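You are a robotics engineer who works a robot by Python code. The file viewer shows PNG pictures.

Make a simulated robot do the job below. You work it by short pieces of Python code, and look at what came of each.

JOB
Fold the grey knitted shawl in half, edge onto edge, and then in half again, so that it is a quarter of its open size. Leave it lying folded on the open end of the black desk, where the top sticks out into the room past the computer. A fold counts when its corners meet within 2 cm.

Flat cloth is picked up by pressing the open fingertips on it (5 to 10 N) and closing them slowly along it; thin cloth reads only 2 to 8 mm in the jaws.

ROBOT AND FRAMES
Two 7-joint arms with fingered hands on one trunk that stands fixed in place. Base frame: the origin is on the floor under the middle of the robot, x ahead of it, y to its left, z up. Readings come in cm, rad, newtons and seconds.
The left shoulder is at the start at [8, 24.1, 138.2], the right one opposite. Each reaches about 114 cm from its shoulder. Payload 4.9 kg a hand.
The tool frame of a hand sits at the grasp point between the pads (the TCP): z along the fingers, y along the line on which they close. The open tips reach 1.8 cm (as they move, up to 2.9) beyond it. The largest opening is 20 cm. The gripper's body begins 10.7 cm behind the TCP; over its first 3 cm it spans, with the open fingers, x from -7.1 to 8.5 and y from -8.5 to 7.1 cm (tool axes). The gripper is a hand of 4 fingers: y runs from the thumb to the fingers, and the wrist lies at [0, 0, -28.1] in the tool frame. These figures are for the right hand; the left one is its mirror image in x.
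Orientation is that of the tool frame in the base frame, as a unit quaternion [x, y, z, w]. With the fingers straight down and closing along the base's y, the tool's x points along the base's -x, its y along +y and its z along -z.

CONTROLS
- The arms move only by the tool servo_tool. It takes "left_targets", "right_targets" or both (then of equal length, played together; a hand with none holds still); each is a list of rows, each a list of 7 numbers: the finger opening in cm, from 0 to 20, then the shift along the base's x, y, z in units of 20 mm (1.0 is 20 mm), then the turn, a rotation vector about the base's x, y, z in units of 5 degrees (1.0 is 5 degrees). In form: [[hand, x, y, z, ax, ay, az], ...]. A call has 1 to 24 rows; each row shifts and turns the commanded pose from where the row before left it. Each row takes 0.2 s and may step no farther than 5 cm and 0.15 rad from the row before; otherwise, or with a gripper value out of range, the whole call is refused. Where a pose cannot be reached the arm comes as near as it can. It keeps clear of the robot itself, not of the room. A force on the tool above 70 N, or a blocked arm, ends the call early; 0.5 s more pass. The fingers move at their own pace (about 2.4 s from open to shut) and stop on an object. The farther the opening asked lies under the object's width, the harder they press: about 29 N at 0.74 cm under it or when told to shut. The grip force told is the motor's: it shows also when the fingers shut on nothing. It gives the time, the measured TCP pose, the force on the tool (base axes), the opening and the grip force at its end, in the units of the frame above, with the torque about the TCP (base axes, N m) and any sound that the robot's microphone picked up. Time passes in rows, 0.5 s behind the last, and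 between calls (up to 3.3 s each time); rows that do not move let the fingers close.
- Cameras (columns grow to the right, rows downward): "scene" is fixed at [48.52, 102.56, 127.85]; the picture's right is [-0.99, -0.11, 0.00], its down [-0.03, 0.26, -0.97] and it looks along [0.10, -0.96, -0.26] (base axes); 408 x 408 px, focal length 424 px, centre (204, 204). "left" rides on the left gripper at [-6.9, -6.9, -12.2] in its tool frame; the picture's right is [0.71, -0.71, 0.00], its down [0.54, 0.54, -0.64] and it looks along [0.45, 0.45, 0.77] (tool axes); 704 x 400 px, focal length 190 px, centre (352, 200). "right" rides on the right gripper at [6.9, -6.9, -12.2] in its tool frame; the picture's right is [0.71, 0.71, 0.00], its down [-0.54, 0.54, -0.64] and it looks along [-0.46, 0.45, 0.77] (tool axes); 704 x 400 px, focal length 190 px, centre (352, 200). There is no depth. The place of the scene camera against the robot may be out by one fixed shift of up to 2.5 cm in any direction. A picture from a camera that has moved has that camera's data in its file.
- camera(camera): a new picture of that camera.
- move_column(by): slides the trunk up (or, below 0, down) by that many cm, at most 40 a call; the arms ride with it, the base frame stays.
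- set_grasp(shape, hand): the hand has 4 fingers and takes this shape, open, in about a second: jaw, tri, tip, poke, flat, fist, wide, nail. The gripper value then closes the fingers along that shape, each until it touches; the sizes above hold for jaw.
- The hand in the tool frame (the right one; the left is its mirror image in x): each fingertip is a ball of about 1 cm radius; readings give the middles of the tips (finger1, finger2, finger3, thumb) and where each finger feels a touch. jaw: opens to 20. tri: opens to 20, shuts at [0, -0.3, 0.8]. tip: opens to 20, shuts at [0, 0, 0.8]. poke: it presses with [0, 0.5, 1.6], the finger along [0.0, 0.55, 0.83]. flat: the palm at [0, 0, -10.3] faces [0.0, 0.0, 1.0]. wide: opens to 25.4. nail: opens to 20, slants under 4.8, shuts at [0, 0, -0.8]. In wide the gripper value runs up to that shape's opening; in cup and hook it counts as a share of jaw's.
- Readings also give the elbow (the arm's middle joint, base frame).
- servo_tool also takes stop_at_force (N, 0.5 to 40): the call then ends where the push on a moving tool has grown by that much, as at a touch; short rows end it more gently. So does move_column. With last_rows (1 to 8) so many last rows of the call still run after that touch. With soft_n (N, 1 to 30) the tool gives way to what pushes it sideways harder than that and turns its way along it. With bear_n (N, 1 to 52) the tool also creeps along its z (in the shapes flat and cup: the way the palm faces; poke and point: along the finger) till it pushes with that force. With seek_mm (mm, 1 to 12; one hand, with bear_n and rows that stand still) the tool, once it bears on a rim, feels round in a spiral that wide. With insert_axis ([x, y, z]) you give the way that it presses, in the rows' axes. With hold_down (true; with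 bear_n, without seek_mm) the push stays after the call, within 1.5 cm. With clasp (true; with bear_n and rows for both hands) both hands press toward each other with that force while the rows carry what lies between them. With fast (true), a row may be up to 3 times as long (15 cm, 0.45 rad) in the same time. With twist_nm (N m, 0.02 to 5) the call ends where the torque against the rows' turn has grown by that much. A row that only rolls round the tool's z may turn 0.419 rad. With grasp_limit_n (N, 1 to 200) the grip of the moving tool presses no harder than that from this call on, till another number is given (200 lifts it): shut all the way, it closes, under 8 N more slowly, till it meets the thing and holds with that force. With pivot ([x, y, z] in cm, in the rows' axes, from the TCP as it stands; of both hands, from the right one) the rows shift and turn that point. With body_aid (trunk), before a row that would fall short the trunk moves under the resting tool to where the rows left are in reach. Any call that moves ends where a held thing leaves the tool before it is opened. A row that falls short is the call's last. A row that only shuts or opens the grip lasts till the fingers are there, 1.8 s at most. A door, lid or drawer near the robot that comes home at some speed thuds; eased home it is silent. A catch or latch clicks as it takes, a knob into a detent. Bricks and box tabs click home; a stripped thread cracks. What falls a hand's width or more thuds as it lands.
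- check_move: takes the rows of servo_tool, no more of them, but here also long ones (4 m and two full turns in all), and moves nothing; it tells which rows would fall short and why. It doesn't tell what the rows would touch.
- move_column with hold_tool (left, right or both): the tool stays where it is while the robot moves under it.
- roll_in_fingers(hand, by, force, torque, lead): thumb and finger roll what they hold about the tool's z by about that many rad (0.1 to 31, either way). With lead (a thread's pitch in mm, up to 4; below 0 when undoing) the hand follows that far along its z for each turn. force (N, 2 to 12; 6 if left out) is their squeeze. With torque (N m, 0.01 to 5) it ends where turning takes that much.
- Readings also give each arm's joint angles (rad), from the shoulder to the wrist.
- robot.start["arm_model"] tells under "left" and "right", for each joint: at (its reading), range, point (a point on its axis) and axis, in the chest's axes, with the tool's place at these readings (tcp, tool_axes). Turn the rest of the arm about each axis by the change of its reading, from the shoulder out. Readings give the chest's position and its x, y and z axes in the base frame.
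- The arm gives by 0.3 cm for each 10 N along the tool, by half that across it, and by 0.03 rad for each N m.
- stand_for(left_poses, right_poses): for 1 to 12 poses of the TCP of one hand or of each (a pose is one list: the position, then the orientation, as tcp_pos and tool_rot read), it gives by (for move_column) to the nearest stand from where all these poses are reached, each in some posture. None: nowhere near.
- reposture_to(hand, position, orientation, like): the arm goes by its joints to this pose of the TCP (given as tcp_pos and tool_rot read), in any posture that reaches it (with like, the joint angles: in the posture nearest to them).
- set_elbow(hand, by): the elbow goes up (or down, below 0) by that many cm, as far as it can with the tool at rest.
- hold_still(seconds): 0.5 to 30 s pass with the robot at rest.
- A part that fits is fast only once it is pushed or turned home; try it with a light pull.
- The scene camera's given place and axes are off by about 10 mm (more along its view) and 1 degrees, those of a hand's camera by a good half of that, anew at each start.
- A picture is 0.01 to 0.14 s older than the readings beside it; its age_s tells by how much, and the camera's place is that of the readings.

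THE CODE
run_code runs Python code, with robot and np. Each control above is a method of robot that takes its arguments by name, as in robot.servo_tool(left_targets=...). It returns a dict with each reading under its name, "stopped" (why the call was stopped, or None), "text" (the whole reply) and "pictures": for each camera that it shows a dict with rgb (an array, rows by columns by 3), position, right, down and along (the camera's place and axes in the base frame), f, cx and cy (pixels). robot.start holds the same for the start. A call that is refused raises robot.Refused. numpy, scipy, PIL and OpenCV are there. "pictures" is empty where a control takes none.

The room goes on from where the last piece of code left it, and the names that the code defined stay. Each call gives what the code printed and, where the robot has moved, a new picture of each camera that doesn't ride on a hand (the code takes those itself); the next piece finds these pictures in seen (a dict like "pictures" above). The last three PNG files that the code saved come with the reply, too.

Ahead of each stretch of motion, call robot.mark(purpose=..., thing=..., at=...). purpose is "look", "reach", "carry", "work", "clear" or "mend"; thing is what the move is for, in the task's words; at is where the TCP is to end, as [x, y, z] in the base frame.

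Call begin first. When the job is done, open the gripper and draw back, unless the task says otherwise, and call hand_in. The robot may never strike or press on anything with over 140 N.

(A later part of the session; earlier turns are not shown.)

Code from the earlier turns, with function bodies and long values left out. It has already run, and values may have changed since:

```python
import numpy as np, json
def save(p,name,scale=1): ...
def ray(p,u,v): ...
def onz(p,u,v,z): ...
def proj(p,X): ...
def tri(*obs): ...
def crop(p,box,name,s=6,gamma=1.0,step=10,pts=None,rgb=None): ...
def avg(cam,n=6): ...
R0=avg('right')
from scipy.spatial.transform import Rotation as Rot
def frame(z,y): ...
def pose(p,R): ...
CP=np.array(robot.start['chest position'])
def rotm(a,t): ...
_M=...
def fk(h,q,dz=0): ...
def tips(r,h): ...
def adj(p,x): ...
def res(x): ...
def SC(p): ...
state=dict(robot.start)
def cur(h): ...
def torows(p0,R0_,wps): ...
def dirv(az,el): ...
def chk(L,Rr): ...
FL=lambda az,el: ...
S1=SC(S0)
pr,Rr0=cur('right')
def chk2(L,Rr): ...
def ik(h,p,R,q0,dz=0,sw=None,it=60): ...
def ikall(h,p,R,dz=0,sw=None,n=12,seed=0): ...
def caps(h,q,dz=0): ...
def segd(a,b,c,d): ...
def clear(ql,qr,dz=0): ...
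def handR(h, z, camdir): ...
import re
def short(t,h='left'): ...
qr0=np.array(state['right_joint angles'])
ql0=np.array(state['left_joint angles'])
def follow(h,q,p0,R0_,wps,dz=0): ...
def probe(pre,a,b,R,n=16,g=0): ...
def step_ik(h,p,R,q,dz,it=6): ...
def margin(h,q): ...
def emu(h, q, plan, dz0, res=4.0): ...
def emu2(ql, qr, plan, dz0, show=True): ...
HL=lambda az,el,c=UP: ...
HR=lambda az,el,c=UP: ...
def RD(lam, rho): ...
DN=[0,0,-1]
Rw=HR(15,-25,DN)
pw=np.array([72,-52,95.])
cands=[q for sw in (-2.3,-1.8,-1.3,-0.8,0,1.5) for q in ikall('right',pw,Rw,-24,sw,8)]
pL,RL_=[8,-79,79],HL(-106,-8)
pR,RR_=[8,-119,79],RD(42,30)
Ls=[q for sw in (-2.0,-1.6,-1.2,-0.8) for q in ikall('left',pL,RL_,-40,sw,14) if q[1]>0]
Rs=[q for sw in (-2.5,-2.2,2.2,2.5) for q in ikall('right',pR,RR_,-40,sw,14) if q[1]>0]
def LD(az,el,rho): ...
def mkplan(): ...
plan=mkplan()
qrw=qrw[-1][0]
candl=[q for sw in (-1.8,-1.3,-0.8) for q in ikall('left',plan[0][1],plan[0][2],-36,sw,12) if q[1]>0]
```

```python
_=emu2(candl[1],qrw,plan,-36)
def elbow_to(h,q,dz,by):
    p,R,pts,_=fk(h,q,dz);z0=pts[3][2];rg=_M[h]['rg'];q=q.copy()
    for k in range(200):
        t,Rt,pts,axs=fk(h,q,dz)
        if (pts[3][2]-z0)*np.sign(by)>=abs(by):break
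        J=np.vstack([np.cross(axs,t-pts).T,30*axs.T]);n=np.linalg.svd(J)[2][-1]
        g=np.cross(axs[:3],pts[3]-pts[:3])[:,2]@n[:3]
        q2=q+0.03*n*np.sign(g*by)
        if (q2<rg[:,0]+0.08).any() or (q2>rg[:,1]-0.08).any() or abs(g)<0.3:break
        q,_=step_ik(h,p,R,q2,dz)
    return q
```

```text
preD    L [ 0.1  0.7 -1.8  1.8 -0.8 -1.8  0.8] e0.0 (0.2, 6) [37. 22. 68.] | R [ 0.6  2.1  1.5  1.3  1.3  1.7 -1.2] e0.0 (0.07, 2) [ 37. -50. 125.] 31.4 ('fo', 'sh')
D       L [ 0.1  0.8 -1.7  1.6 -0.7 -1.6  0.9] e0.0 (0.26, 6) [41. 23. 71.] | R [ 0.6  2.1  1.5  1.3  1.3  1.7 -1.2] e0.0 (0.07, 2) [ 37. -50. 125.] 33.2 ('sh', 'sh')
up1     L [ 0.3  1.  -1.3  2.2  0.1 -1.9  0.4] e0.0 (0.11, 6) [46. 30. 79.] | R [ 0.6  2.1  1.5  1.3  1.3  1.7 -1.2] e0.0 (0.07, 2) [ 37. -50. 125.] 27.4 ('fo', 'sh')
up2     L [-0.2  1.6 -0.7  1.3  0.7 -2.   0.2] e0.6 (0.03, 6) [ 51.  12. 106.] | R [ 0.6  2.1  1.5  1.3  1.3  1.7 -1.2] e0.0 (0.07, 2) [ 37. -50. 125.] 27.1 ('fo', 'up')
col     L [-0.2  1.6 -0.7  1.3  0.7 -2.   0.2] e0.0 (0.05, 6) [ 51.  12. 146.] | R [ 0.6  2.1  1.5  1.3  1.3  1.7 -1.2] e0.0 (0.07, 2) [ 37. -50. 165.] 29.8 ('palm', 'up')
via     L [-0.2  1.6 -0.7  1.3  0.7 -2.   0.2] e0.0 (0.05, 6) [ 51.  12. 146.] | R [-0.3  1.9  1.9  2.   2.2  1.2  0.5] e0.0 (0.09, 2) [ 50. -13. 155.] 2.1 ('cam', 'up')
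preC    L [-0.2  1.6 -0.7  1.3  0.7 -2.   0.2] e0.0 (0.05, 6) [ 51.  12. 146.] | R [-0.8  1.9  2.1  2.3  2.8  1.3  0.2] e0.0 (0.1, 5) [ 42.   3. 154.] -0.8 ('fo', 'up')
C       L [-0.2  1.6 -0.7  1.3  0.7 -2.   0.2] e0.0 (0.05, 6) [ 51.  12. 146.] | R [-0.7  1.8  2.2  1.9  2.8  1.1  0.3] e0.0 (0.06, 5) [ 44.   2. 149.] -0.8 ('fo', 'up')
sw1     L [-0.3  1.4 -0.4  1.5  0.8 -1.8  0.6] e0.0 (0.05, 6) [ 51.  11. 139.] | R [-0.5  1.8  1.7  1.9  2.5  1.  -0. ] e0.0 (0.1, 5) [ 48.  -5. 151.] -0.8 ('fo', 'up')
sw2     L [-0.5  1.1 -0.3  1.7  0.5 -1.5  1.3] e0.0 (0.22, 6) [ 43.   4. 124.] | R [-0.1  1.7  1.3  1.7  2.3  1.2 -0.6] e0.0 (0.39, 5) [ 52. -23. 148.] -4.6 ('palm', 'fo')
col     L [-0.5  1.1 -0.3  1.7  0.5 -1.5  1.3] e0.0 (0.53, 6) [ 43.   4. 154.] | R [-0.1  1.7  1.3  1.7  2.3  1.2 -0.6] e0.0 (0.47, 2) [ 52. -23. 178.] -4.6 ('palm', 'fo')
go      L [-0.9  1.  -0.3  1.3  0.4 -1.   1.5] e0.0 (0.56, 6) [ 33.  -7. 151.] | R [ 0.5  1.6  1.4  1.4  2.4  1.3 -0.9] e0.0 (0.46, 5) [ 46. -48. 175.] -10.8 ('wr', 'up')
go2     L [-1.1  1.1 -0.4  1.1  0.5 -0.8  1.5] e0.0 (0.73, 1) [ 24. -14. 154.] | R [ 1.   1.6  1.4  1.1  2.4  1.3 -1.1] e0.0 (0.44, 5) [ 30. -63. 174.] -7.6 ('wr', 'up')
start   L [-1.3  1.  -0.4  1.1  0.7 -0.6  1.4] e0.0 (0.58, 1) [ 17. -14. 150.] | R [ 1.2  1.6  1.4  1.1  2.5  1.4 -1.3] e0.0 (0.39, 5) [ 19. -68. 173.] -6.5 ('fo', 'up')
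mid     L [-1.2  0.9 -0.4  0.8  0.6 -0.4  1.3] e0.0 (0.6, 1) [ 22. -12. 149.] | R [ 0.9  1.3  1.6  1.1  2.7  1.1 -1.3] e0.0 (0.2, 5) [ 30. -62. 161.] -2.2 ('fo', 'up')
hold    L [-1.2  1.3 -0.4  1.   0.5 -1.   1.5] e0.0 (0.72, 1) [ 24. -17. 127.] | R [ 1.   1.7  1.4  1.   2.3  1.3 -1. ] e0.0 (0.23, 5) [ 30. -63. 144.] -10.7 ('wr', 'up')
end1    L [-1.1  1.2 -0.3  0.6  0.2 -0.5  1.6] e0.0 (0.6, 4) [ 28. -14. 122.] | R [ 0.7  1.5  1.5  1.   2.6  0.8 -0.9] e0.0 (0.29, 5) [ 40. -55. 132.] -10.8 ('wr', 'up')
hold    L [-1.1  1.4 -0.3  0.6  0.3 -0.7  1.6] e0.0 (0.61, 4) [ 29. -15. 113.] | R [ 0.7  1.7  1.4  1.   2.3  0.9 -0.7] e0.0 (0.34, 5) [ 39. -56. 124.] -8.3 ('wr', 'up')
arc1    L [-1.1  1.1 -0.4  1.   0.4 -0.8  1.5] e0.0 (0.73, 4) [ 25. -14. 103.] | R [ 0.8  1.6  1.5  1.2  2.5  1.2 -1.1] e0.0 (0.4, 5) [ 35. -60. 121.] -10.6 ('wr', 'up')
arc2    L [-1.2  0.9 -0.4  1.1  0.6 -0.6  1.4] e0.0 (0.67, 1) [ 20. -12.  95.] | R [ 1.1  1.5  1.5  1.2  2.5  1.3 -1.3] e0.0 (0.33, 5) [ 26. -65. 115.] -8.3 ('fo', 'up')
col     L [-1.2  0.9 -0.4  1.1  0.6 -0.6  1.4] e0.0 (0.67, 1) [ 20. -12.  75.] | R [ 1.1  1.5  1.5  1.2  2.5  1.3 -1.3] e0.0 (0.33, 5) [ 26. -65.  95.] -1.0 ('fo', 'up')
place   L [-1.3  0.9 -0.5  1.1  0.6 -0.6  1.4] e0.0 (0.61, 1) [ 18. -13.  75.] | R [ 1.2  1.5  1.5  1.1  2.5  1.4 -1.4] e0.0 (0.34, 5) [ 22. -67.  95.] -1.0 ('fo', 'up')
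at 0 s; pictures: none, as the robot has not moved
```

```python
def RD(lam,rho):
    v=np.array([np.sin(np.radians(rho)),0,-np.cos(np.radians(rho))]);u=np.array([0,1.,0]);l=np.radians(lam)
    return handR('right',v*np.cos(l)-u*np.sin(l),np.cross(u,v))   # camera on the -x side
print(RD(30,0)@[6.9,-6.9,0])
def run_plan(ql,qr,plan,dz,show=True):
    seg=[]
    def flush(ql,qr,dz):
        if not seg:return ql,qr,dz
        A,B=emu2(ql,qr,seg,dz,show);d=seg[-1][5];seg.clear();return A[-1][-1][0],B[-1][-1][0],d
    for r in plan:
        if r[0]=='elbow':
            ql,qr,dz=flush(ql,qr,dz)
            if r[1]:ql=elbow_to('left',ql,dz,r[1])
            if r[2]:qr=elbow_to('right',qr,dz,r[2])
            if show:print('elbow',ql.round(1),fk('left',ql,dz)[2][3].round(0),qr.round(1),fk('right',qr,dz)[2][3].round(0))
        else: seg.append(r)
    return flush(ql,qr,dz)
LY=[0,1,0]
pw=np.array([72,-54,92.]);Rw=HR(15,-25,LY)
def mkplan():
  return [('preD',[58,-19,62],HL(-5,-5,DN),pw,Rw,-36),
('D',[72,-18,62],HL(-5,-5,DN),pw,Rw,-36),
('up1',[68,-8,85],HL(-8,-25,[-1,0,-1]),pw,Rw,-36),
('up2',[74,-14,110],HL(-20,-45,[-1,0,-1]),pw,Rw,-36),
('col',[74,-14,150],HL(-20,-45,[-1,0,-1]),pw+[0,0,40],Rw,4),
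('preC',[74,-14,150],HL(-20,-45,[-1,0,-1]),[70,-20,115],HR(15,-25,LY),4),
('C',[74,-14,150],HL(-20,-45,[-1,0,-1]),[83,-16,110],HR(15,-25,LY),4),
('sw1',[70,-22,152],handR('left',[0.5,-0.7,-0.5],[-1,0,0]),[82,-48,126],handR('right',[0.85,-0.3,-0.45],[0,0.7,-0.7]),4),
('sw2',[66,-38,142],LD(-58,-20,60),[76,-77,140],RD(25,55),4),
('col',[66,-38,174],LD(-58,-20,60),[76,-77,172],RD(25,55),36),
('go',[50,-65,166],LD(-74,-18,45),[52,-104,166],RD(35,35),36),
('elbow',12,25),
('go2',[26,-79,163],LD(-90,-15,45),[26,-119,163],RD(38,15),36),
('start',[5,-79,160],LD(-108,-10,45),[5,-119,160],RD(35,-10),36),
('mid',[28,-79,138],LD(-88,-22,45),[28,-119,138],RD(42,15),36),
('hold',[28,-79,138],LD(-88,-22,45),[28,-119,138],RD(42,15),-2),
('end1',[52,-78,119],LD(-69,-12,45),[52,-118,119],RD(50,35),-2),
('hold',[52,-78,119],LD(-69,-12,45),[52,-118,119],RD(50,35),-20),
('arc1',[34,-79,112],LD(-84,-12,45),[34,-119,112],RD(48,25),-20),
('arc2',[18,-79,99],LD(-98,-15,45),[18,-119,99],RD(35,20),-20),
('col',[18,-79,79],LD(-98,-15,45),[18,-119,79],RD(35,20),-40),
('place',[10,-79,79],LD(-104,-15,45),[10,-119,79],RD(30,15),-40)]
plan=mkplan()
ql_=ikall('left',plan[0][1],plan[0][2],-36,-1.8,14);print(ql_)
ql_=[q for q in ql_ if q[1]>0 and q[5]<0][0]
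for sw in (-2.0,):
    c=[q for q in ikall('right',pw,Rw,-36,sw,14) if q[1]>0];print(c)
    for q in c: run_plan(ql_,q,plan,-36)
```

```text
[-9.75807358 -0.          0.        ]
[array([ 0.18126905,  0.62511409, -1.80003923,  1.80892388,  2.2623799 ,  1.63078343, -2.41349015]), array([ 0.81603688, -0.10902433, -1.79999962,  1.80890751, -1.36280793, -0.92923434,  0.38526289]), array([ 0.81641053, -0.10947551, -1.79999324,  1.80898522,  1.77870701,  0.92897174, -2.75655203]), array([ 0.18210956,  0.62405026, -1.79994225,  1.80904364, -0.88026102, -1.62976349,  0.72731653])]
[]
at 0 s; pictures: none, as the robot has not moved
```

```python
c=[q for sw in (-1.8,-1.4) for q in ikall('right',pw,Rw,-36,sw,14) if q[1]>0]
for q in c: print(q.round(2))
for q in c[:2]: run_plan(ql_,q,plan,-36)
```

```text
[ 1.66  1.93 -1.8   1.99 -1.23  0.09 -2.34]
[ 1.65  1.93 -1.8   1.99  1.93 -0.09  0.78]
[ 1.67  1.4  -1.4   1.99 -1.71  0.66 -2.19]
[ 1.67  1.4  -1.4   1.99  1.43 -0.66  0.95]
preD    L [ 0.2  0.6 -1.8  1.8 -0.9 -1.6  0.7] e0.0 (0.38, 6) [34. 25. 65.] | R [ 1.7  1.9 -1.8  2.  -1.2  0.1 -2.3] e0.0 (0.21, 1) [  8. -66. 117.] 31.8 ('fo', 'sh')
D       L [ 0.2  0.7 -1.7  1.6 -0.8 -1.4  0.8] e0.0 (0.43, 6) [38. 25. 69.] | R [ 1.7  1.9 -1.8  2.  -1.2  0.1 -2.3] e0.0 (0.21, 1) [  8. -66. 117.] 33.2 ('sh', 'sh')
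up1     L [ 0.3  0.9 -1.3  2.2 -0.1 -1.8  0.3] e0.0 (0.21, 6) [43. 31. 75.] | R [ 1.7  1.9 -1.8  2.  -1.2  0.1 -2.3] e0.0 (0.21, 1) [  8. -66. 117.] 27.8 ('fo', 'sh')
up2     L [-0.   1.4 -0.7  1.7  0.6 -2.   0.2] e0.7 (0.03, 6) [52. 20. 98.] | R [ 1.7  1.9 -1.8  2.  -1.2  0.1 -2.3] e0.0 (0.21, 1) [  8. -66. 117.] 28.4 ('palm', 'cam')
col     L [-0.   1.4 -0.7  1.7  0.7 -2.   0.2] e0.4 (0.03, 6) [ 53.  20. 139.] | R [ 1.7  1.9 -1.8  2.  -1.2  0.1 -2.3] e0.0 (0.21, 1) [  8. -66. 157.] 31.1 ('palm', 'cam')
preC    L [-0.   1.4 -0.7  1.7  0.7 -2.   0.2] e0.3 (0.03, 6) [ 53.  20. 139.] | R [ 0.8  2.1 -2.4  2.4 -0.2 -1.  -3. ] e3.9 (0.03, 2) [ 39. -50. 160.] 22.1 ('fing', 'palm')
C       L [-0.   1.4 -0.7  1.7  0.7 -2.   0.2] e0.1 (0.03, 6) [ 53.  20. 139.] | R [ 0.6  1.9 -2.4  2.  -0.2 -0.9 -3. ] e0.0 (0.03, 7) [ 46. -45. 154.] 19.9 ('cam', 'fo')
sw1     L [-0.2  1.2 -0.4  1.8  0.7 -1.7  0.6] e0.0 (0.05, 6) [ 50.  15. 129.] | R [ 0.4  2.1 -2.5  2.3  0.5  0.1 -3. ] e67.1 (0.03, 2) [ 45. -37. 163.] 8.5 ('cam', 'fo')
sw2     L [-0.5  0.9 -0.3  1.8  0.4 -1.4  1.3] e0.1 (0.31, 6) [ 41.   6. 118.] | R [ 1.2  2.1 -2.5  1.9 -1.5  0.1 -2.8] e64.2 (0.03, 2) [ 25. -60. 163.] 14.5 ('cam', 'fo')
col     L [-0.5  0.9 -0.3  1.8  0.4 -1.4  1.3] e0.0 (0.61, 6) [ 41.   6. 150.] | R [ 1.4  2.1 -2.1  1.7 -2.   0.4 -2.8] e17.6 (0.03, 2) [ 18. -62. 196.] 21.0 ('fing', 'fo')
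go      L [-0.9  1.  -0.4  1.4  0.4 -1.   1.5] e0.0 (0.64, 6) [ 32.  -6. 152.] | R [ 1.7  2.  -1.9  1.4 -1.5  0.6 -3. ] e24.6 (0.03, 2) [  5. -65. 193.] 19.0 ('fo', 'sh')
elbow [-0.5  1.3 -1.2  1.4  0.6 -0.7  2.1] [ 45.   1. 164.] [ 1.7  2.  -1.9  1.4 -1.5  0.6 -3. ] [  5. -65. 193.]
go2     L [-0.9  1.3 -1.2  1.1  0.6 -0.5  2.1] e0.1 (0.84, 2) [ 34. -11. 164.] | R [ 1.8  1.8 -1.7  1.  -1.6  1.  -3. ] e30.6 (0.03, 7) [  0. -67. 183.] 10.8 ('cam', 'fo')
start   L [-1.   1.3 -1.3  1.1  0.7 -0.3  2.1] e0.0 (0.86, 2) [ 28. -14. 162.] | R [ 1.8  1.8 -1.8  0.8 -1.6  1.2 -3. ] e30.4 (0.03, 7) [  0. -67. 184.] 5.0 ('cam', 'up')
mid     L [-1.   1.1 -1.3  0.7  0.6 -0.3  2.1] e0.0 (0.68, 4) [ 28. -12. 157.] | R [ 1.7  1.8 -2.5  1.  -1.7  0.3 -3. ] e32.1 (0.03, 7) [  6. -69. 180.] 7.7 ('cam', 'up')
hold    L [-0.9  1.6 -1.2  0.9  1.  -0.7  1.9] e0.0 (0.6, 2) [ 33. -13. 137.] | R [ 1.8  2.  -1.7  0.9 -1.5  1.  -3. ] e30.3 (0.03, 7) [  1. -65. 152.] 7.3 ('cam', 'fo')
end1    L [-0.9  1.3 -1.1  0.6  0.3 -0.3  2.3] e0.0 (0.57, 4) [ 33. -12. 126.] | R [ 1.4  2.  -2.5  1.  -1.7  0.2 -3. ] e30.2 (0.03, 3) [ 19. -65. 150.] 9.2 ('cam', 'fo')
hold    L [-0.9  1.5 -1.2  0.7  0.6 -0.5  2.1] e0.0 (0.62, 4) [ 34. -12. 118.] | R [ 1.5  2.  -2.1  0.9 -1.5  0.6 -3. ] e26.5 (0.03, 3) [ 14. -65. 135.] 10.4 ('cam', 'fo')
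arc1    L [-0.8  1.4 -1.2  1.   0.6 -0.5  2.2] e0.0 (0.67, 2) [ 35. -11. 111.] | R [ 1.8  2.  -2.   1.1 -1.6  0.6 -3. ] e28.8 (0.03, 7) [  1. -65. 134.] 11.0 ('cam', 'fo')
arc2    L [-0.9  1.3 -1.3  1.1  0.6 -0.4  2.1] e0.0 (0.81, 2) [ 32. -12. 105.] | R [ 1.8  1.7 -1.6  1.  -1.5  1.  -3. ] e33.8 (0.03, 7) [  0. -68. 123.] 9.4 ('cam', 'up')
col     L [-0.9  1.3 -1.3  1.1  0.6 -0.4  2.1] e0.0 (0.87, 7) [ 32. -12.  85.] | R [ 1.8  1.7 -1.6  0.9 -1.5  1.  -3. ] e32.8 (0.03, 7) [  0. -68. 102.] 9.0 ('cam', 'up')
place   L [-1.   1.3 -1.4  1.1  0.7 -0.3  2.1] e0.0 (0.87, 7) [ 30. -13.  86.] | R [ 1.8  1.6 -1.5  0.8 -1.5  1.2 -3. ] e33.8 (0.03, 7) [  0. -68. 101.] 4.5 ('cam', 'up')
preD    L [ 0.2  0.6 -1.8  1.8 -0.9 -1.6  0.7] e0.0 (0.38, 6) [34. 25. 65.] | R [ 1.7  1.9 -1.8  2.   1.9 -0.1  0.8] e0.0 (0.21, 1) [  8. -66. 117.] 31.8 ('fo', 'sh')
D       L [ 0.2  0.7 -1.7  1.6 -0.8 -1.4  0.8] e0.0 (0.43, 6) [38. 25. 69.] | R [ 1.7  1.9 -1.8  2.   1.9 -0.1  0.8] e0.0 (0.21, 1) [  8. -66. 117.] 33.2 ('sh', 'sh')
up1     L [ 0.3  0.9 -1.3  2.2 -0.1 -1.8  0.3] e0.0 (0.21, 6) [43. 31. 75.] | R [ 1.7  1.9 -1.8  2.   1.9 -0.1  0.8] e0.0 (0.21, 1) [  8. -66. 117.] 27.8 ('fo', 'sh')
up2     L [-0.   1.4 -0.7  1.7  0.6 -2.   0.2] e0.7 (0.03, 6) [52. 20. 98.] | R [ 1.7  1.9 -1.8  2.   1.9 -0.1  0.8] e0.0 (0.21, 1) [  8. -66. 117.] 28.5 ('palm', 'cam')
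col     L [-0.   1.4 -0.7  1.7  0.7 -2.   0.2] e0.4 (0.03, 6) [ 53.  20. 139.] | R [ 1.7  1.9 -1.8  2.   1.9 -0.1  0.8] e0.0 (0.21, 1) [  8. -66. 157.] 31.1 ('palm', 'cam')
preC    L [-0.   1.4 -0.7  1.7  0.7 -2.   0.2] e0.3 (0.03, 6) [ 53.  20. 139.] | R [ 0.8  2.1 -2.4  2.4  2.8  1.   0.2] e3.9 (0.03, 2) [ 39. -50. 160.] 21.6 ('fing', 'palm')
C       L [-0.   1.4 -0.7  1.7  0.7 -2.   0.2] e0.1 (0.03, 6) [ 53.  20. 139.] | R [ 0.5  2.  -2.5  2.   2.8  0.9  0.3] e5.8 (0.03, 3) [ 47. -41. 157.] 17.1 ('cam', 'fo')
sw1     L [-0.2  1.2 -0.4  1.8  0.7 -1.7  0.6] e0.0 (0.05, 6) [ 50.  15. 129.] | R [ 0.8  2.1 -2.5  2.2  2.8  0.8 -0.4] e27.8 (0.03, 2) [ 38. -50. 163.] 14.8 ('cam', 'fo')
sw2     L [-0.5  0.9 -0.3  1.8  0.4 -1.4  1.3] e0.1 (0.31, 6) [ 41.   6. 118.] | R [ 1.1  2.1 -2.5  2.   2.7 -0.1 -0.7] e53.3 (0.03, 2) [ 27. -59. 163.] 17.5 ('fing', 'fo')
col     L [-0.5  0.9 -0.3  1.8  0.4 -1.4  1.3] e0.0 (0.61, 6) [ 41.   6. 150.] | R [ 1.1  2.1 -2.5  1.9  2.6 -0.  -0.7] e50.4 (0.03, 2) [ 28. -58. 195.] 17.3 ('fing', 'fo')
go      L [-0.9  1.  -0.4  1.4  0.4 -1.   1.5] e0.0 (0.64, 6) [ 32.  -6. 152.] | R [ 1.7  2.1 -2.2  1.4  1.8 -0.4 -0.8] e48.8 (0.03, 2) [  8. -63. 196.] 13.4 ('fing', 'fo')
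elbow [-0.5  1.3 -1.2  1.4  0.6 -0.7  2.1] [ 45.   1. 164.] [ 1.7  2.1 -2.2  1.4  1.8 -0.4 -0.8] [  8. -63. 196.]
go2     L [-0.9  1.3 -1.2  1.1  0.6 -0.5  2.1] e0.0 (0.84, 2) [ 34. -11. 164.] | R [ 1.8  2.  -2.1  1.   1.9 -0.7 -1.5] e0.0 (0.04, 1) [  1. -66. 190.] 11.4 ('fo', 'sh')
start   L [-1.   1.3 -1.3  1.1  0.7 -0.3  2.1] e0.0 (0.86, 2) [ 28. -14. 162.] | R [ 1.8  2.1 -2.4  1.   2.  -0.8 -1.8] e4.4 (0.03, 1) [ -0. -64. 192.] 6.4 ('fo', 'sh')
mid     L [-1.   1.1 -1.3  0.7  0.6 -0.3  2.1] e0.0 (0.68, 4) [ 28. -12. 157.] | R [ 1.7  1.8 -2.5  1.   1.6 -0.3 -1. ] e1.4 (0.03, 1) [  7. -69. 180.] 8.0 ('fo', 'sh')
hold    L [-0.9  1.6 -1.2  0.9  1.  -0.7  1.9] e0.0 (0.6, 2) [ 33. -13. 137.] | R [ 1.8  2.1 -2.1  0.9  2.1 -0.8 -1.6] e0.0 (0.05, 2) [  3. -63. 157.] 7.3 ('cam', 'fo')
end1    L [-0.9  1.3 -1.1  0.6  0.3 -0.3  2.3] e0.0 (0.57, 4) [ 33. -12. 126.] | R [ 1.4  1.9 -2.5  1.   1.4 -0.3 -0.4] e0.3 (0.03, 3) [ 18. -66. 149.] 9.0 ('cam', 'fo')
hold    L [-0.9  1.5 -1.2  0.7  0.6 -0.5  2.1] e0.0 (0.62, 4) [ 34. -12. 118.] | R [ 1.5  2.1 -2.3  0.9  1.8 -0.5 -1. ] e0.0 (0.06, 3) [ 16. -64. 137.] 10.1 ('cam', 'fo')
arc1    L [-0.8  1.4 -1.2  1.   0.6 -0.5  2.2] e0.0 (0.67, 2) [ 35. -11. 111.] | R [ 1.7  2.1 -2.3  1.1  1.8 -0.4 -1.1] e0.0 (0.06, 2) [  4. -64. 138.] 10.7 ('cam', 'fo')
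arc2    L [-0.9  1.3 -1.3  1.1  0.6 -0.4  2.1] e0.0 (0.81, 2) [ 32. -12. 105.] | R [ 1.8  1.9 -2.2  1.1  2.2 -0.5 -1.8] e10.6 (0.03, 1) [ -0. -66. 132.] 11.1 ('fo', 'sh')
col     L [-0.9  1.3 -1.3  1.1  0.6 -0.4  2.1] e0.0 (0.87, 7) [ 32. -12.  85.] | R [ 1.8  1.9 -2.3  1.1  2.3 -0.5 -1.8] e8.7 (0.03, 1) [ -0. -66. 112.] 11.1 ('fo', 'sh')
place   L [-1.   1.3 -1.4  1.1  0.7 -0.3  2.1] e0.0 (0.87, 7) [ 30. -13.  86.] | R [ 1.8  2.  -2.4  0.9  2.6 -0.7 -2.1] e9.3 (0.03, 1) [ -1. -66. 112.] 8.5 ('fo', 'sh')
at 0 s; pictures: none, as the robot has not moved
```

```python
def RD(lam,rho):
    v=np.array([np.sin(np.radians(rho)),0,-np.cos(np.radians(rho))]);u=np.array([0,1.,0]);l=np.radians(lam)
    return handR('right',v*np.cos(l)-u*np.sin(l),-u*np.cos(l)-v*np.sin(l))
pw=np.array([72,-56,90.]);Rw=HR(25,-35,DN)
def mkplan():
  return [('preD',[58,-19,62],HL(-5,-5,DN),pw,Rw,-36),
('D',[72,-18,62],HL(-5,-5,DN),pw,Rw,-36),
('up1',[68,-8,85],HL(-8,-25,[-1,0,-1]),pw,Rw,-36),
('up2',[74,-20,110],HL(-25,-42,[-1,0,-1]),pw,Rw,-36),
('col',[74,-20,150],HL(-25,-42,[-1,0,-1]),pw+[0,0,40],Rw,4),
('preC',[74,-20,150],HL(-25,-42,[-1,0,-1]),[74,-27,117],HR(38,-32,DN),4),
('C',[74,-20,150],HL(-25,-42,[-1,0,-1]),[83,-20,110],HR(38,-32,DN),4),
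('sw1',[70,-26,152],handR('left',[0.5,-0.7,-0.5],[-1,0,0]),[82,-50,126],handR('right',[0.7,0.0,-0.7],[0,-0.8,-0.6]),4),
('sw2',[66,-38,142],LD(-58,-20,60),[76,-77,140],RD(20,45),4),
('col',[66,-38,174],LD(-58,-20,60),[76,-77,172],RD(20,45),36),
('go',[50,-65,166],LD(-74,-18,45),[52,-104,166],RD(30,30),36),
('elbow',12,25),
('go2',[26,-79,163],LD(-90,-15,45),[26,-119,163],RD(36,15),36),
('start',[5,-79,160],LD(-108,-10,40),[5,-119,160],RD(31,-8),36),
('mid',[28,-79,138],LD(-88,-22,45),[28,-119,138],RD(40,15),36),
('hold',[28,-79,138],LD(-88,-22,45),[28,-119,138],RD(40,15),-2),
('end1',[52,-78,119],LD(-69,-12,45),[52,-118,119],RD(46,35),-2),
('hold',[52,-78,119],LD(-69,-12,45),[52,-118,119],RD(46,35),-20),
('arc1',[34,-79,112],LD(-84,-12,45),[34,-119,112],RD(42,25),-20),
('arc2',[18,-79,99],LD(-98,-15,45),[18,-119,99],RD(30,15),-20),
('col',[18,-79,79],LD(-98,-15,45),[18,-119,79],RD(30,15),-40),
('place',[10,-79,79],LD(-104,-15,45),[10,-119,79],RD(27,10),-40)]
plan=mkplan()
c=[q for sw in (-1.5,-1.2) for q in ikall('right',pw,Rw,-36,sw,14) if q[1]>0 and q[5]>0]
for q in c: print(q.round(2))
for q in c[:2]: run_plan(ql_,q,plan,-36)
```

```text
[ 1.62  1.59 -1.5   1.8  -1.21  0.72  1.95]
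[ 1.55  1.27 -1.2   1.8  -1.53  1.06  2.05]
preD    L [ 0.2  0.6 -1.8  1.8 -0.9 -1.6  0.7] e0.0 (0.38, 6) [34. 25. 65.] | R [ 1.6  1.6 -1.5  1.8 -1.2  0.7  2. ] e0.0 (0.25, 1) [ 10. -69. 103.] 31.8 ('fo', 'sh')
D       L [ 0.2  0.7 -1.7  1.6 -0.8 -1.4  0.8] e0.0 (0.43, 6) [38. 25. 69.] | R [ 1.6  1.6 -1.5  1.8 -1.2  0.7  2. ] e0.0 (0.25, 1) [ 10. -69. 103.] 33.2 ('sh', 'sh')
up1     L [ 0.3  0.9 -1.3  2.2 -0.1 -1.8  0.3] e0.0 (0.21, 6) [43. 31. 75.] | R [ 1.6  1.6 -1.5  1.8 -1.2  0.7  2. ] e0.0 (0.25, 1) [ 10. -69. 103.] 27.8 ('fo', 'sh')
up2     L [-0.1  1.4 -0.7  1.6  0.6 -1.9  0.2] e0.0 (0.1, 6) [52. 16. 97.] | R [ 1.6  1.6 -1.5  1.8 -1.2  0.7  2. ] e0.0 (0.25, 1) [ 10. -69. 103.] 28.3 ('fo', 'sh')
col     L [-0.1  1.4 -0.7  1.6  0.6 -1.9  0.2] e0.0 (0.1, 6) [ 52.  16. 137.] | R [ 1.6  1.6 -1.5  1.8 -1.2  0.7  2. ] e0.0 (0.25, 1) [ 10. -69. 143.] 31.5 ('fing', 'palm')
preC    L [-0.1  1.4 -0.7  1.6  0.6 -1.9  0.2] e0.0 (0.1, 6) [ 52.  16. 137.] | R [ 1.3  1.5 -1.8  2.1 -1.9  0.4  2.6] e0.0 (0.26, 1) [ 23. -66. 139.] 19.4 ('fing', 'palm')
C       L [-0.1  1.4 -0.7  1.6  0.6 -1.9  0.2] e0.0 (0.1, 6) [ 52.  16. 137.] | R [ 1.1  1.4 -1.8  1.8 -2.1  0.4  2.6] e0.0 (0.36, 7) [ 33. -60. 132.] 19.7 ('fing', 'palm')
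sw1     L [-0.3  1.2 -0.4  1.7  0.6 -1.7  0.6] e0.1 (0.11, 6) [ 49.  11. 129.] | R [ 1.3  2.  -1.9  1.8 -1.8  0.6  2.1] e0.0 (0.19, 2) [ 25. -62. 158.] 17.1 ('fing', 'fo')
sw2     L [-0.5  0.9 -0.3  1.8  0.4 -1.4  1.2] e0.1 (0.32, 6) [ 40.   5. 117.] | R [ 1.4  2.1 -1.8  1.5 -1.5  0.7  1.2] e0.0 (0.04, 2) [ 17. -62. 165.] 17.8 ('fing', 'fo')
col     L [-0.5  0.9 -0.3  1.8  0.4 -1.4  1.2] e0.0 (0.6, 6) [ 40.   5. 149.] | R [ 1.4  2.1 -1.8  1.5 -1.5  0.7  1.2] e0.0 (0.04, 2) [ 17. -62. 197.] 24.2 ('fing', 'palm')
go      L [-0.9  1.  -0.3  1.4  0.3 -1.   1.5] e0.0 (0.62, 6) [ 31.  -7. 151.] | R [ 1.7  2.  -1.9  1.3 -1.4  0.8  0.5] e0.0 (0.05, 2) [  6. -66. 191.] 18.6 ('fo', 'sh')
elbow [-0.5  1.3 -1.2  1.4  0.6 -0.7  2.1] [ 45.   1. 164.] [ 1.7  2.1 -2.1  1.3 -1.2  0.6  0.5] [  8. -64. 194.]
go2     L [-0.9  1.3 -1.2  1.1  0.6 -0.5  2.1] e0.0 (0.84, 2) [ 34. -11. 164.] | R [ 1.8  1.9 -2.1  1.  -1.2  0.8 -0. ] e0.0 (0.04, 1) [  1. -66. 189.] 11.4 ('fo', 'sh')
start   L [-1.   1.2 -1.2  1.1  0.7 -0.3  2.1] e0.0 (0.86, 2) [ 28. -14. 161.] | R [ 1.8  2.  -2.3  0.9 -1.1  0.9 -0.3] e4.8 (0.03, 1) [ -0. -65. 190.] 6.5 ('fo', 'sh')
mid     L [-1.   1.1 -1.3  0.7  0.6 -0.3  2.1] e0.0 (0.68, 4) [ 28. -12. 157.] | R [ 1.7  1.8 -2.5  1.  -1.3  0.3  0.3] e2.8 (0.03, 1) [  7. -69. 180.] 8.0 ('fo', 'sh')
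hold    L [-0.9  1.6 -1.2  0.9  1.  -0.7  1.9] e0.0 (0.6, 2) [ 33. -13. 137.] | R [ 1.7  2.1 -2.2  0.9 -1.   0.8 -0.1] e0.0 (0.05, 2) [  5. -64. 157.] 7.1 ('cam', 'fo')
end1    L [-0.9  1.3 -1.1  0.6  0.3 -0.3  2.3] e0.0 (0.57, 4) [ 33. -12. 126.] | R [ 1.4  1.9 -2.5  0.9 -1.3  0.3  0.7] e0.2 (0.03, 3) [ 18. -66. 149.] 8.9 ('cam', 'fo')
hold    L [-0.9  1.5 -1.2  0.7  0.6 -0.5  2.1] e0.0 (0.62, 4) [ 34. -12. 118.] | R [ 1.5  2.  -2.3  0.8 -1.1  0.5  0.4] e0.0 (0.1, 3) [ 16. -65. 136.] 10.9 ('cam', 'fo')
arc1    L [-0.8  1.4 -1.2  1.   0.6 -0.5  2.2] e0.0 (0.67, 2) [ 35. -11. 111.] | R [ 1.7  2.1 -2.2  1.  -1.1  0.6  0.1] e0.0 (0.1, 2) [  4. -65. 137.] 11.6 ('cam', 'fo')
arc2    L [-0.9  1.3 -1.3  1.1  0.6 -0.4  2.1] e0.0 (0.8, 2) [ 32. -12. 106.] | R [ 1.8  1.9 -2.2  0.9 -0.9  0.8 -0.3] e4.0 (0.03, 1) [ -0. -67. 130.] 11.1 ('fo', 'sh')
col     L [-0.9  1.3 -1.3  1.1  0.6 -0.4  2.1] e0.0 (0.87, 7) [ 32. -12.  86.] | R [ 1.8  1.9 -2.2  0.9 -0.9  0.8 -0.3] e3.5 (0.03, 1) [ -0. -67. 110.] 11.1 ('fo', 'sh')
place   L [-1.   1.3 -1.4  1.1  0.7 -0.3  2.1] e0.0 (0.87, 7) [ 30. -13.  86.] | R [ 1.8  1.9 -2.3  0.8 -0.8  0.8 -0.5] e5.7 (0.03, 1) [ -0. -66. 110.] 8.5 ('fo', 'sh')
preD    L [ 0.2  0.6 -1.8  1.8 -0.9 -1.6  0.7] e0.0 (0.38, 6) [34. 25. 65.] | R [ 1.5  1.3 -1.2  1.8 -1.5  1.1  2. ] e0.0 (0.32, 1) [ 13. -67.  90.] 31.8 ('fo', 'sh')
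D       L [ 0.2  0.7 -1.7  1.6 -0.8 -1.4  0.8] e0.0 (0.43, 6) [38. 25. 69.] | R [ 1.5  1.3 -1.2  1.8 -1.5  1.1  2. ] e0.0 (0.32, 1) [ 13. -67.  90.] 33.2 ('sh', 'sh')
up1     L [ 0.3  0.9 -1.3  2.2 -0.1 -1.8  0.3] e0.0 (0.21, 6) [43. 31. 75.] | R [ 1.5  1.3 -1.2  1.8 -1.5  1.1  2. ] e0.0 (0.32, 1) [ 13. -67.  90.] 27.8 ('fo', 'sh')
up2     L [-0.1  1.4 -0.7  1.6  0.6 -1.9  0.2] e0.0 (0.1, 6) [52. 16. 97.] | R [ 1.5  1.3 -1.2  1.8 -1.5  1.1  2. ] e0.0 (0.32, 1) [ 13. -67.  90.] 28.3 ('fo', 'sh')
col     L [-0.1  1.4 -0.7  1.6  0.6 -1.9  0.2] e0.0 (0.1, 6) [ 52.  16. 137.] | R [ 1.5  1.3 -1.2  1.8 -1.5  1.1  2. ] e0.0 (0.32, 1) [ 13. -67. 130.] 31.5 ('fing', 'palm')
preC    L [-0.1  1.4 -0.7  1.6  0.6 -1.9  0.2] e0.0 (0.1, 6) [ 52.  16. 137.] | R [ 1.4  1.1 -1.5  2.1 -1.9  0.9  2.3] e0.0 (0.33, 1) [ 21. -61. 121.] 19.4 ('fing', 'palm')
C       L [-0.1  1.4 -0.7  1.6  0.6 -1.9  0.2] e0.0 (0.1, 6) [ 52.  16. 137.] | R [ 1.1  1.  -1.5  1.8 -2.1  0.8  2.3] e0.0 (0.56, 4) [ 29. -56. 119.] 19.7 ('fing', 'palm')
sw1     L [-0.3  1.2 -0.4  1.7  0.6 -1.7  0.6] e0.1 (0.11, 6) [ 49.  11. 129.] | R [ 1.3  1.5 -1.4  1.8 -2.   1.   1.9] e0.0 (0.58, 1) [ 24. -66. 140.] 17.1 ('fing', 'fo')
sw2     L [-0.5  0.9 -0.3  1.8  0.4 -1.4  1.2] e0.1 (0.32, 6) [ 40.   5. 117.] | R [ 1.5  1.8 -1.4  1.5 -1.9  1.   1.1] e0.0 (0.4, 1) [ 17. -67. 151.] 17.8 ('fing', 'fo')
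col     L [-0.5  0.9 -0.3  1.8  0.4 -1.4  1.2] e0.0 (0.6, 6) [ 40.   5. 149.] | R [ 1.5  1.8 -1.4  1.5 -1.9  1.   1.1] e0.0 (0.4, 1) [ 17. -67. 183.] 24.2 ('fing', 'palm')
go      L [-0.9  1.  -0.3  1.4  0.3 -1.   1.5] e0.0 (0.62, 6) [ 31.  -7. 151.] | R [ 1.7  1.7 -1.5  1.3 -1.8  1.   0.5] e0.0 (0.14, 1) [  5. -68. 181.] 18.6 ('fo', 'sh')
elbow [-0.5  1.3 -1.2  1.4  0.6 -0.7  2.1] [ 45.   1. 164.] [ 1.7  2.1 -2.   1.3 -1.2  0.7  0.5] [  8. -64. 194.]
go2     L [-0.9  1.3 -1.2  1.1  0.6 -0.5  2.1] e0.0 (0.84, 2) [ 34. -11. 164.] | R [ 1.8  1.9 -2.   1.  -1.2  0.8 -0. ] e0.0 (0.04, 1) [  1. -66. 188.] 11.4 ('fo', 'sh')
start   L [-1.   1.2 -1.2  1.1  0.7 -0.3  2.1] e0.0 (0.86, 2) [ 28. -14. 161.] | R [ 1.8  2.  -2.3  0.9 -1.1  0.9 -0.3] e5.0 (0.03, 1) [ -0. -65. 190.] 6.5 ('fo', 'sh')
mid     L [-1.   1.1 -1.3  0.7  0.6 -0.3  2.1] e0.0 (0.68, 4) [ 28. -12. 157.] | R [ 1.7  1.8 -2.5  1.  -1.3  0.3  0.3] e3.0 (0.03, 1) [  7. -69. 180.] 8.0 ('fo', 'sh')
hold    L [-0.9  1.6 -1.2  0.9  1.  -0.7  1.9] e0.0 (0.6, 2) [ 33. -13. 137.] | R [ 1.7  2.1 -2.2  0.9 -1.   0.8 -0.1] e0.0 (0.05, 2) [  5. -64. 157.] 7.1 ('cam', 'fo')
end1    L [-0.9  1.3 -1.1  0.6  0.3 -0.3  2.3] e0.0 (0.57, 4) [ 33. -12. 126.] | R [ 1.4  1.9 -2.5  0.9 -1.3  0.3  0.7] e0.2 (0.03, 3) [ 18. -66. 149.] 8.9 ('cam', 'fo')
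hold    L [-0.9  1.5 -1.2  0.7  0.6 -0.5  2.1] e0.0 (0.62, 4) [ 34. -12. 118.] | R [ 1.5  2.  -2.3  0.8 -1.1  0.5  0.4] e0.0 (0.1, 3) [ 16. -65. 136.] 10.9 ('cam', 'fo')
arc1    L [-0.8  1.4 -1.2  1.   0.6 -0.5  2.2] e0.0 (0.67, 2) [ 35. -11. 111.] | R [ 1.7  2.  -2.2  1.  -1.1  0.6  0.1] e0.0 (0.1, 2) [  4. -65. 137.] 11.6 ('cam', 'fo')
arc2    L [-0.9  1.3 -1.3  1.1  0.6 -0.4  2.1] e0.0 (0.8, 2) [ 32. -12. 106.] | R [ 1.8  1.9 -2.2  0.9 -0.9  0.8 -0.3] e4.0 (0.03, 1) [ -0. -67. 130.] 11.1 ('fo', 'sh')
col     L [-0.9  1.3 -1.3  1.1  0.6 -0.4  2.1] e0.0 (0.87, 7) [ 32. -12.  86.] | R [ 1.8  1.9 -2.2  0.9 -0.9  0.8 -0.3] e3.5 (0.03, 1) [ -0. -67. 110.] 11.1 ('fo', 'sh')
place   L [-1.   1.3 -1.4  1.1  0.7 -0.3  2.1] e0.0 (0.87, 7) [ 30. -13.  86.] | R [ 1.8  1.9 -2.3  0.8 -0.8  0.8 -0.5] e5.7 (0.03, 1) [ -0. -66. 110.] 8.5 ('fo', 'sh')
at 0 s; pictures: none, as the robot has not moved
```

```python
LOG=[]
def upd(r,verbose=True):
    state.update({k:v for k,v in r.items() if k not in('pictures','text','stopped')});LOG.append({k:v for k,v in r.items() if k!='pictures'})
    if verbose:
        print('t',r.get('t'),'stopped',r.get('stopped'),'dz',round(DZ(),1))
        for h in('left','right'):
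            if h+'_tcp_pos' in r: print(' ',h,r[h+'_tcp_pos'],'q',np.round(r[h+'_joint angles'],2),'el',r[h+'_elbow'],'w',r[h+'_gripper_width'],'gf',r[h+'_finger_force'],'F',r[h+'_ft_force'])
        extra=[l for l in r['text'].split('\n') if not re.match(r'(left_|right_|chest|t:|trunk)',l)]
        if extra: print('  ',extra)
    return r
def DZ(): return state['chest position'][2]-CP[2]
def quat(R): return [float(a) for a in Rot.from_matrix(R).as_quat()]
def fl(p): return [float(a) for a in p]
q=[q for q in ikall('left',[55,-19,62],HL(-5,-5,DN),-36,-1.8,20) if q[5]<0];print(q)
qL=max(q,key=lambda a:a[1])
robot.mark(purpose='reach',thing='grey knitted shawl',at=[72,-56,126])
r=upd(robot.reposture_to(hand='right',position=[72,-56,126],orientation=quat(Rw),like=[1.55,1.27,-1.2,1.8,-1.53,1.06,2.05]))
robot.mark(purpose='reach',thing='near back corner of the grey knitted shawl',at=[55,-19,98])
r=upd(robot.reposture_to(hand='left',position=[55,-19,98],orientation=quat(HL(-5,-5,DN)),like=fl(qL)))
print(r['text'])
L1=avg('left',4);R1=avg('right',4)
save(L1,'a.png',2);save(R1,'b.png',2)
```

```text
[array([ 0.66856074,  0.00122642, -1.8000123 ,  1.84219061, -1.32169425, -1.09419865,  0.42991205]), array([ 0.21311152,  0.5285106 , -1.7999318 ,  1.84241154, -0.9705547 , -1.61332869,  0.66659578])]
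Traceback (most recent call last):
  File "code20", line 18, in <module>
    r=upd(robot.reposture_to(hand='right',position=[72,-56,126],orientation=quat(Rw),like=[1.55,1.27,-1.2,1.8,-1.53,1.06,2.05]))
          ~~~~~~~~~~~~~~~~~~^^^^^^^^^^^^^^^^^^^^^^^^^^^^^^^^^^^^^^^^^^^^^^^^^^^^^^^^^^^^^^^^^^^^^^^^^^^^^^^^^^^^^^^^^^^^^^^^^^^
Refused: it found no way there; nothing moved
at 0 s; pictures: scene
```

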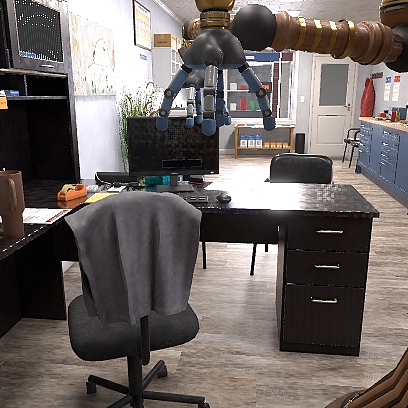

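```python
def jdev(h,qa,qb,dz=0,n=12):
    Pp=np.array([fk(h,qa+(qb-qa)*s,dz)[0] for s in np.linspace(0,1,n+1)]);a,b=Pp[0],Pp[-1];d=b-a
    s=np.clip((Pp-a)@d/(d@d+1e-9),0,1);return float(np.linalg.norm(Pp-a-s[:,None]*d,axis=1).max()),float(min(a[2],b[2])-Pp[:,2].min())
print('left',jdev('left',ql0,qL))
qC=ik('right',[74,-27,117],HR(38,-32,DN),[1.4,1.1,-1.5,2.1,-1.9,0.9,2.3],4,-1.5)[0];print(qC,jdev('right',qr0,qC))
from scipy.optimize import minimize
def cost(q):
    p,R,pts,_=fk('right',q);d1,s1=jdev('right',qr0,q,n=8);d2,s2=jdev('right',q,qC,n=8)
    c=max(d1,d2)+3*max(0,s1-2)+3*max(0,s2-2)+2*max(0,p[1]+54)+2*max(0,122-p[2])+2*max(0,p[0]-88)+2*max(0,-72-p[1])+2*max(0,100-pts[3][2])+2*max(0,pts[3][1]+30)
    return c+1.0*(np.linalg.norm(q-qr0)+np.linalg.norm(q-qC))
best=[]
for q0_ in ([0.6,0.8,0,1.4,0,0,1.2],[0.3,1.0,0.6,1.4,0.6,0.3,1.0],[1.0,0.9,-0.6,1.5,-0.6,0.2,1.6]):
    o=minimize(cost,q0_,method='Powell',options=dict(maxfev=1500));p,R,pts,_=fk('right',o.x)
    print(o.x.round(2),round(o.fun,1),p.round(0),R[:,2].round(2),pts[3].round(0),jdev('right',qr0,o.x),jdev('right',o.x,qC));best.append((o.fun,o.x))
```

```text
left (29.096870312597186, 0.0)
[ 1.35589981  1.11001    -1.49998284  2.05943213 -1.92344419  0.82744989  2.31642967] (77.98077890486836, 0.0)
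[ 0.54  1.27  0.12  1.4   0.9  -0.    1.2 ] 33.0 [ 71. -72. 188.] [ 0.33 -0.33  0.88] [ 45. -47. 129.] (26.86436494801275, 0.0) (26.728547641638915, 0.0)
[ 0.41  2.18  0.1  -0.    1.03  0.3   1.17] 19.9 [ 88. -67. 206.] [ 0.55 -0.53  0.65] [ 39. -38. 167.] (12.84625779915098, 0.0) (12.721263780378765, 0.0)
[ 1.12  1.26 -0.35  1.5  -0.03  0.23  1.5 ] 39.0 [ 60. -72. 189.] [0.37 0.04 0.93] [ 28. -63. 128.] (33.25254981986915, 0.0) (16.081554625025706, 0.0)
at 0 s; pictures: none, as the robot has not moved
```

```python
def RD(lam,rho):
    v=np.array([np.sin(np.radians(rho)),0,-np.cos(np.radians(rho))]);u=np.array([0,1.,0]);l=np.radians(lam)
    return handR('right',v*np.cos(l)-u*np.sin(l),np.cross(u,v))   # camera on the -x side
def jpath(h,qa,qb,n,dz=0): return [fk(h,qa+(qb-qa)*s,dz)[:2] for s in np.linspace(0,1,n+1)[1:]]
def stepsz(h,W):
    p0,R0_=cur(h);m=[0,0]
    for w in W:
        m=[max(m[0],np.linalg.norm(w[0]-p0)),max(m[1],Rot.from_matrix(w[1]@R0_.T).magnitude())];p0,R0_=w[0],w[1]
    return np.round(m,3)
N=24
qrA=np.array([-0.15,1.6,1.46,1.55,0.3,-0.75,-0.4])
WR=jpath('right',qr0,qrA,N);WL=jpath('left',ql0,qL,N)
print(stepsz('left',WL),stepsz('right',WR));print([w[0].round(0).tolist() for w in WL[::3]]);print([w[0].round(0).tolist() for w in WR[::3]],WR[-1][1].round(2))
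A,B=emu2(ql0,qr0,[(str(i),a[0],a[1],b[0],b[1],0) for i,(a,b) in enumerate(zip(WL,WR))],0,show=False)
for i in range(2,N,3): print(A[i][-1][0].round(2),B[i][-1][0].round(2),clear(A[i][-1][0],B[i][-1][0]))
qrB=elbow_to('right',B[-1][-1][0],0,-45);print(qrB.round(2),fk('right',qrB)[2][3],clear(A[-1][-1][0],qrB))
qC=ik('right',[72,-24,116],HR(22,-25,LY),[1.3,1.0,-1.2,2.1,1.0,-1.0,1.0],4,-1.2)[0];print(qC.round(2),jdev('right',qrB,qC))
print(chk2([(p,R,20) for p,R in WL],[(p,R,20) for p,R in WR]))
```

```text
[5.371 0.169] [4.07  0.128]
[[56.0, 9.0, 119.0], [55.0, -5.0, 118.0], [55.0, -17.0, 121.0], [56.0, -25.0, 125.0], [59.0, -28.0, 126.0], [63.0, -28.0, 124.0], [64.0, -26.0, 116.0], [60.0, -22.0, 105.0]]
[[68.0, -46.0, 118.0], [67.0, -58.0, 121.0], [66.0, -68.0, 126.0], [66.0, -75.0, 133.0], [68.0, -80.0, 140.0], [72.0, -82.0, 147.0], [76.0, -82.0, 152.0], [82.0, -80.0, 153.0]] [[-0.09 -0.65  0.75]
 [ 0.36 -0.73 -0.59]
 [ 0.93  0.22  0.3 ]]
[ 0.72  1.49 -1.4   2.06 -1.37  1.32 -0.13] [-0.44  1.53  1.35  1.66  1.45  1.48  0.28] (np.float64(2.9), 'palm', 'up')
[ 0.64  1.25 -1.38  2.03 -1.41  1.01  0.02] [-0.37  1.43  1.25  1.64  1.41  1.28  0.13] (np.float64(-3.3), 'palm', 'up')
[ 0.55  1.02 -1.36  2.   -1.48  0.68  0.2 ] [-0.3   1.34  1.15  1.63  1.41  1.06 -0.03] (np.float64(-7.3), 'palm', 'up')
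[ 0.48  0.81 -1.35  1.97 -1.67  0.35  0.5 ] [-0.22  1.28  1.07  1.61  1.44  0.81 -0.25] (np.float64(-7.8), 'palm', 'up')
[ 0.24  0.42 -1.04  1.94 -2.18  0.25  0.95] [-0.16  1.25  1.03  1.6   1.58  0.55 -0.57] (np.float64(-6.3), 'palm', 'up')
[-1.    0.16  0.28  1.91 -2.83  0.17  1.64] [-0.07  1.18  0.93  1.58  2.06  0.4  -1.17] (np.float64(-3.6), 'palm', 'up')
[-1.84  1.12  2.15  2.06 -2.83 -0.77  1.3 ] [ 0.18  1.01  0.56  1.57  2.61  0.5  -1.59] (np.float64(10.6), 'up', 'sh')
[-1.84  1.03  2.18  1.92 -2.83 -0.45  1.47] [ 0.61  0.93 -0.04  1.56  2.83  0.62 -1.69] (np.float64(14.2), 'up', 'sh')
[ 0.61  0.93 -0.04  1.56  2.83  0.62 -1.69] [ 39.34000925 -45.92693943 114.58258917] (np.float64(14.2), 'up', 'sh')
[ 1.27  0.4  -1.2   2.27  0.62 -1.22  0.89] (20.39418824116894, 0.0)
every row is in reach
at 0 s; pictures: scene
```

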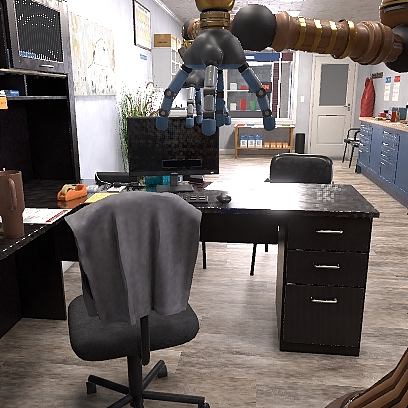

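```python
def jinfo(h,qa,qb,dz=0,n=6):
    Pp=np.array([fk(h,qa+(qb-qa)*s,dz)[0] for s in np.linspace(0,1,n+1)]);a,b=Pp[0],Pp[-1];d=b-a
    s=np.clip((Pp-a)@d/(d@d+1e-9),0,1);return np.linalg.norm(Pp-a-s[:,None]*d,axis=1).max(),min(a[2],b[2])-Pp[:,2].min(),np.linalg.norm(np.diff(Pp,axis=0),axis=1).sum()
pos=lambda x:max(0,x)
def costR(x):
    qa,qb=x[:7],x[7:];c=0
    for a,b,da in((qr0,qa,0),(qa,qb,0),(qb,qC,0)):
        d,s,l=jinfo('right',a,b);c+=l+8*np.linalg.norm(b-a)+20*pos(d-17.5)+20*pos(s-3)
    p,R,pts,_=fk('right',qb)
    c+=10*(pos(p[1]+52)+pos(124-p[2])+pos(pts[3][1]+38)+pos(-75-p[1])+pos(98-pts[3][2]))+10*pos(115-fk('right',qa)[0][2])
    return c
o=minimize(costR,np.r_[[0.1,1.0,0.8,1.5,1.3,0.5,0.3],[0.9,0.7,-0.4,1.7,0.8,-0.7,0.6]],method='L-BFGS-B',options=dict(maxfun=4000,eps=1e-3))
o=minimize(costR,o.x,method='Powell',options=dict(maxfev=4000))
xa,xb=o.x[:7],o.x[7:]
for a,b in((qr0,xa),(xa,xb),(xb,qC)):
    p,R,pts,_=fk('right',b);print(b.round(2),p.round(0),R[:,2].round(2),pts[3].round(0),np.round(jinfo('right',a,b,n=16),1))
def costL(x):
    c=0
    for a,b in((ql0,x),(x,qL)):
        d,s,l=jinfo('left',a,b);c+=l+8*np.linalg.norm(b-a)+20*pos(d-17)+20*pos(s-3)
    return c
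o=minimize(costL,(ql0+qL)/2,method='Powell',options=dict(maxfev=2500));xl=o.x
for a,b in((ql0,xl),(xl,qL)):
    p,R,pts,_=fk('left',b);print(b.round(2),p.round(0),R[:,2].round(2),pts[3].round(0),np.round(jinfo('left',a,b,n=16),1))
```

```text
[-0.53  0.43  0.61  1.53  1.13  1.24  0.53] [ 72. -46. 115.] [ 0.15 -0.95  0.27] [ 28. -15.  99.] [11.7  0.  26.6]
[ 0.74  0.49 -0.25  1.59  1.48 -0.64  0.75] [ 87. -52. 124.] [0.95 0.19 0.27] [ 27. -40. 100.] [ 5.1  0.  29.1]
[ 1.27  0.4  -1.2   2.27  0.62 -1.22  0.89] [ 72. -24. 112.] [ 0.84  0.34 -0.42] [ 17. -41.  97.] [ 4.   0.  35.5]
[ 1.08  0.45 -2.2   1.95 -1.38 -0.62  0.34] [ 58. -16. 102.] [ 0.82 -0.54  0.17] [19. 38. 97.] [ 3.1  0.  37.8]
[ 0.21  0.53 -1.8   1.84 -0.97 -1.61  0.67] [ 55. -19.  98.] [ 0.99 -0.09 -0.09] [30. 25. 99.] [1.7 0.  7.6]
at 0 s; pictures: none, as the robot has not moved
```

```python
print(np.round(jinfo('right',qr0,xb,n=16),1))
def costR1(qb):
    c=0
    for a,b in((qr0,qb),(qb,qC)):
        d,s,l=jinfo('right',a,b);c+=l+8*np.linalg.norm(b-a)+20*pos(d-18)+20*pos(s-3)
    p,R,pts,_=fk('right',qb)
    return c+10*(pos(p[1]+52)+pos(124-p[2])+pos(pts[3][1]+36)+pos(-80-p[1])+pos(96-pts[3][2])+pos(p[0]-92))
o=minimize(costR1,[0.3,0.5,0.2,1.5,1.2,0.2,0.6],method='Powell',options=dict(maxfev=4000));x1=o.x
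for a,b in((qr0,x1),(x1,qC)):
    p,R,pts,_=fk('right',b);print(b.round(2),p.round(0),R[:,2].round(2),pts[3].round(0),np.round(jinfo('right',a,b,n=16),1))
for az in(-5,-12):
 for sw in (-1.8,-1.9,-2.0,-2.2):
  for q in ikall('left',[55,-18,98],HL(az,-5,DN),0,sw,14):
    if q[5]<0: print(az,q.round(2),fk('left',q)[2][3].round(0),np.round(jinfo('left',ql0,q,n=16),1))
```

```text
[ 52.8   0.  127.7]
[0.38 0.65 0.21 1.4  1.94 0.18 0.63] [ 87. -76. 130.] [ 0.66 -0.65  0.37] [ 36. -36. 105.] [18.4  0.  70.2]
[ 1.27  0.4  -1.2   2.27  0.62 -1.22  0.89] [ 72. -24. 112.] [ 0.84  0.34 -0.42] [ 17. -41.  97.] [17.9  0.  72. ]
-5 [ 0.59  0.11 -1.8   1.86 -1.25 -1.2   0.46] [14. 23. 94.] [20.8  0.  65.2]
-5 [ 0.31  0.43 -1.8   1.86 -1.05 -1.52  0.61] [26. 26. 97.] [27.4  0.  76.7]
-5 [ 0.73  0.07 -1.9   1.86 -1.28 -1.15  0.45] [12. 22. 93.] [17.   0.  59.3]
-5 [ 0.84  0.05 -2.    1.86 -1.29 -1.13  0.44] [11. 22. 93.] [14.1  0.  54.9]
-5 [ 1.06  0.03 -2.2   1.86 -1.3  -1.11  0.43] [10. 22. 93.] [ 8.9  0.  48.2]
-12 [ 0.27  0.74 -2.    1.93 -0.83 -1.64  0.79] [ 37.  28. 104.] [26.2  0.  75.2]
-12 [ 0.73  0.25 -2.    1.93 -1.13 -1.17  0.48] [17. 28. 94.] [16.3  0.  58.4]
-12 [ 1.02  0.15 -2.2   1.93 -1.19 -1.06  0.42] [13. 26. 94.] [ 8.9  0.  48.4]
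-12 [-0.03  1.15 -2.2   1.93 -0.4  -1.94  1.22] [ 48.  20. 118.] [27.9  0.  82.2]
at 0 s; pictures: none, as the robot has not moved
```

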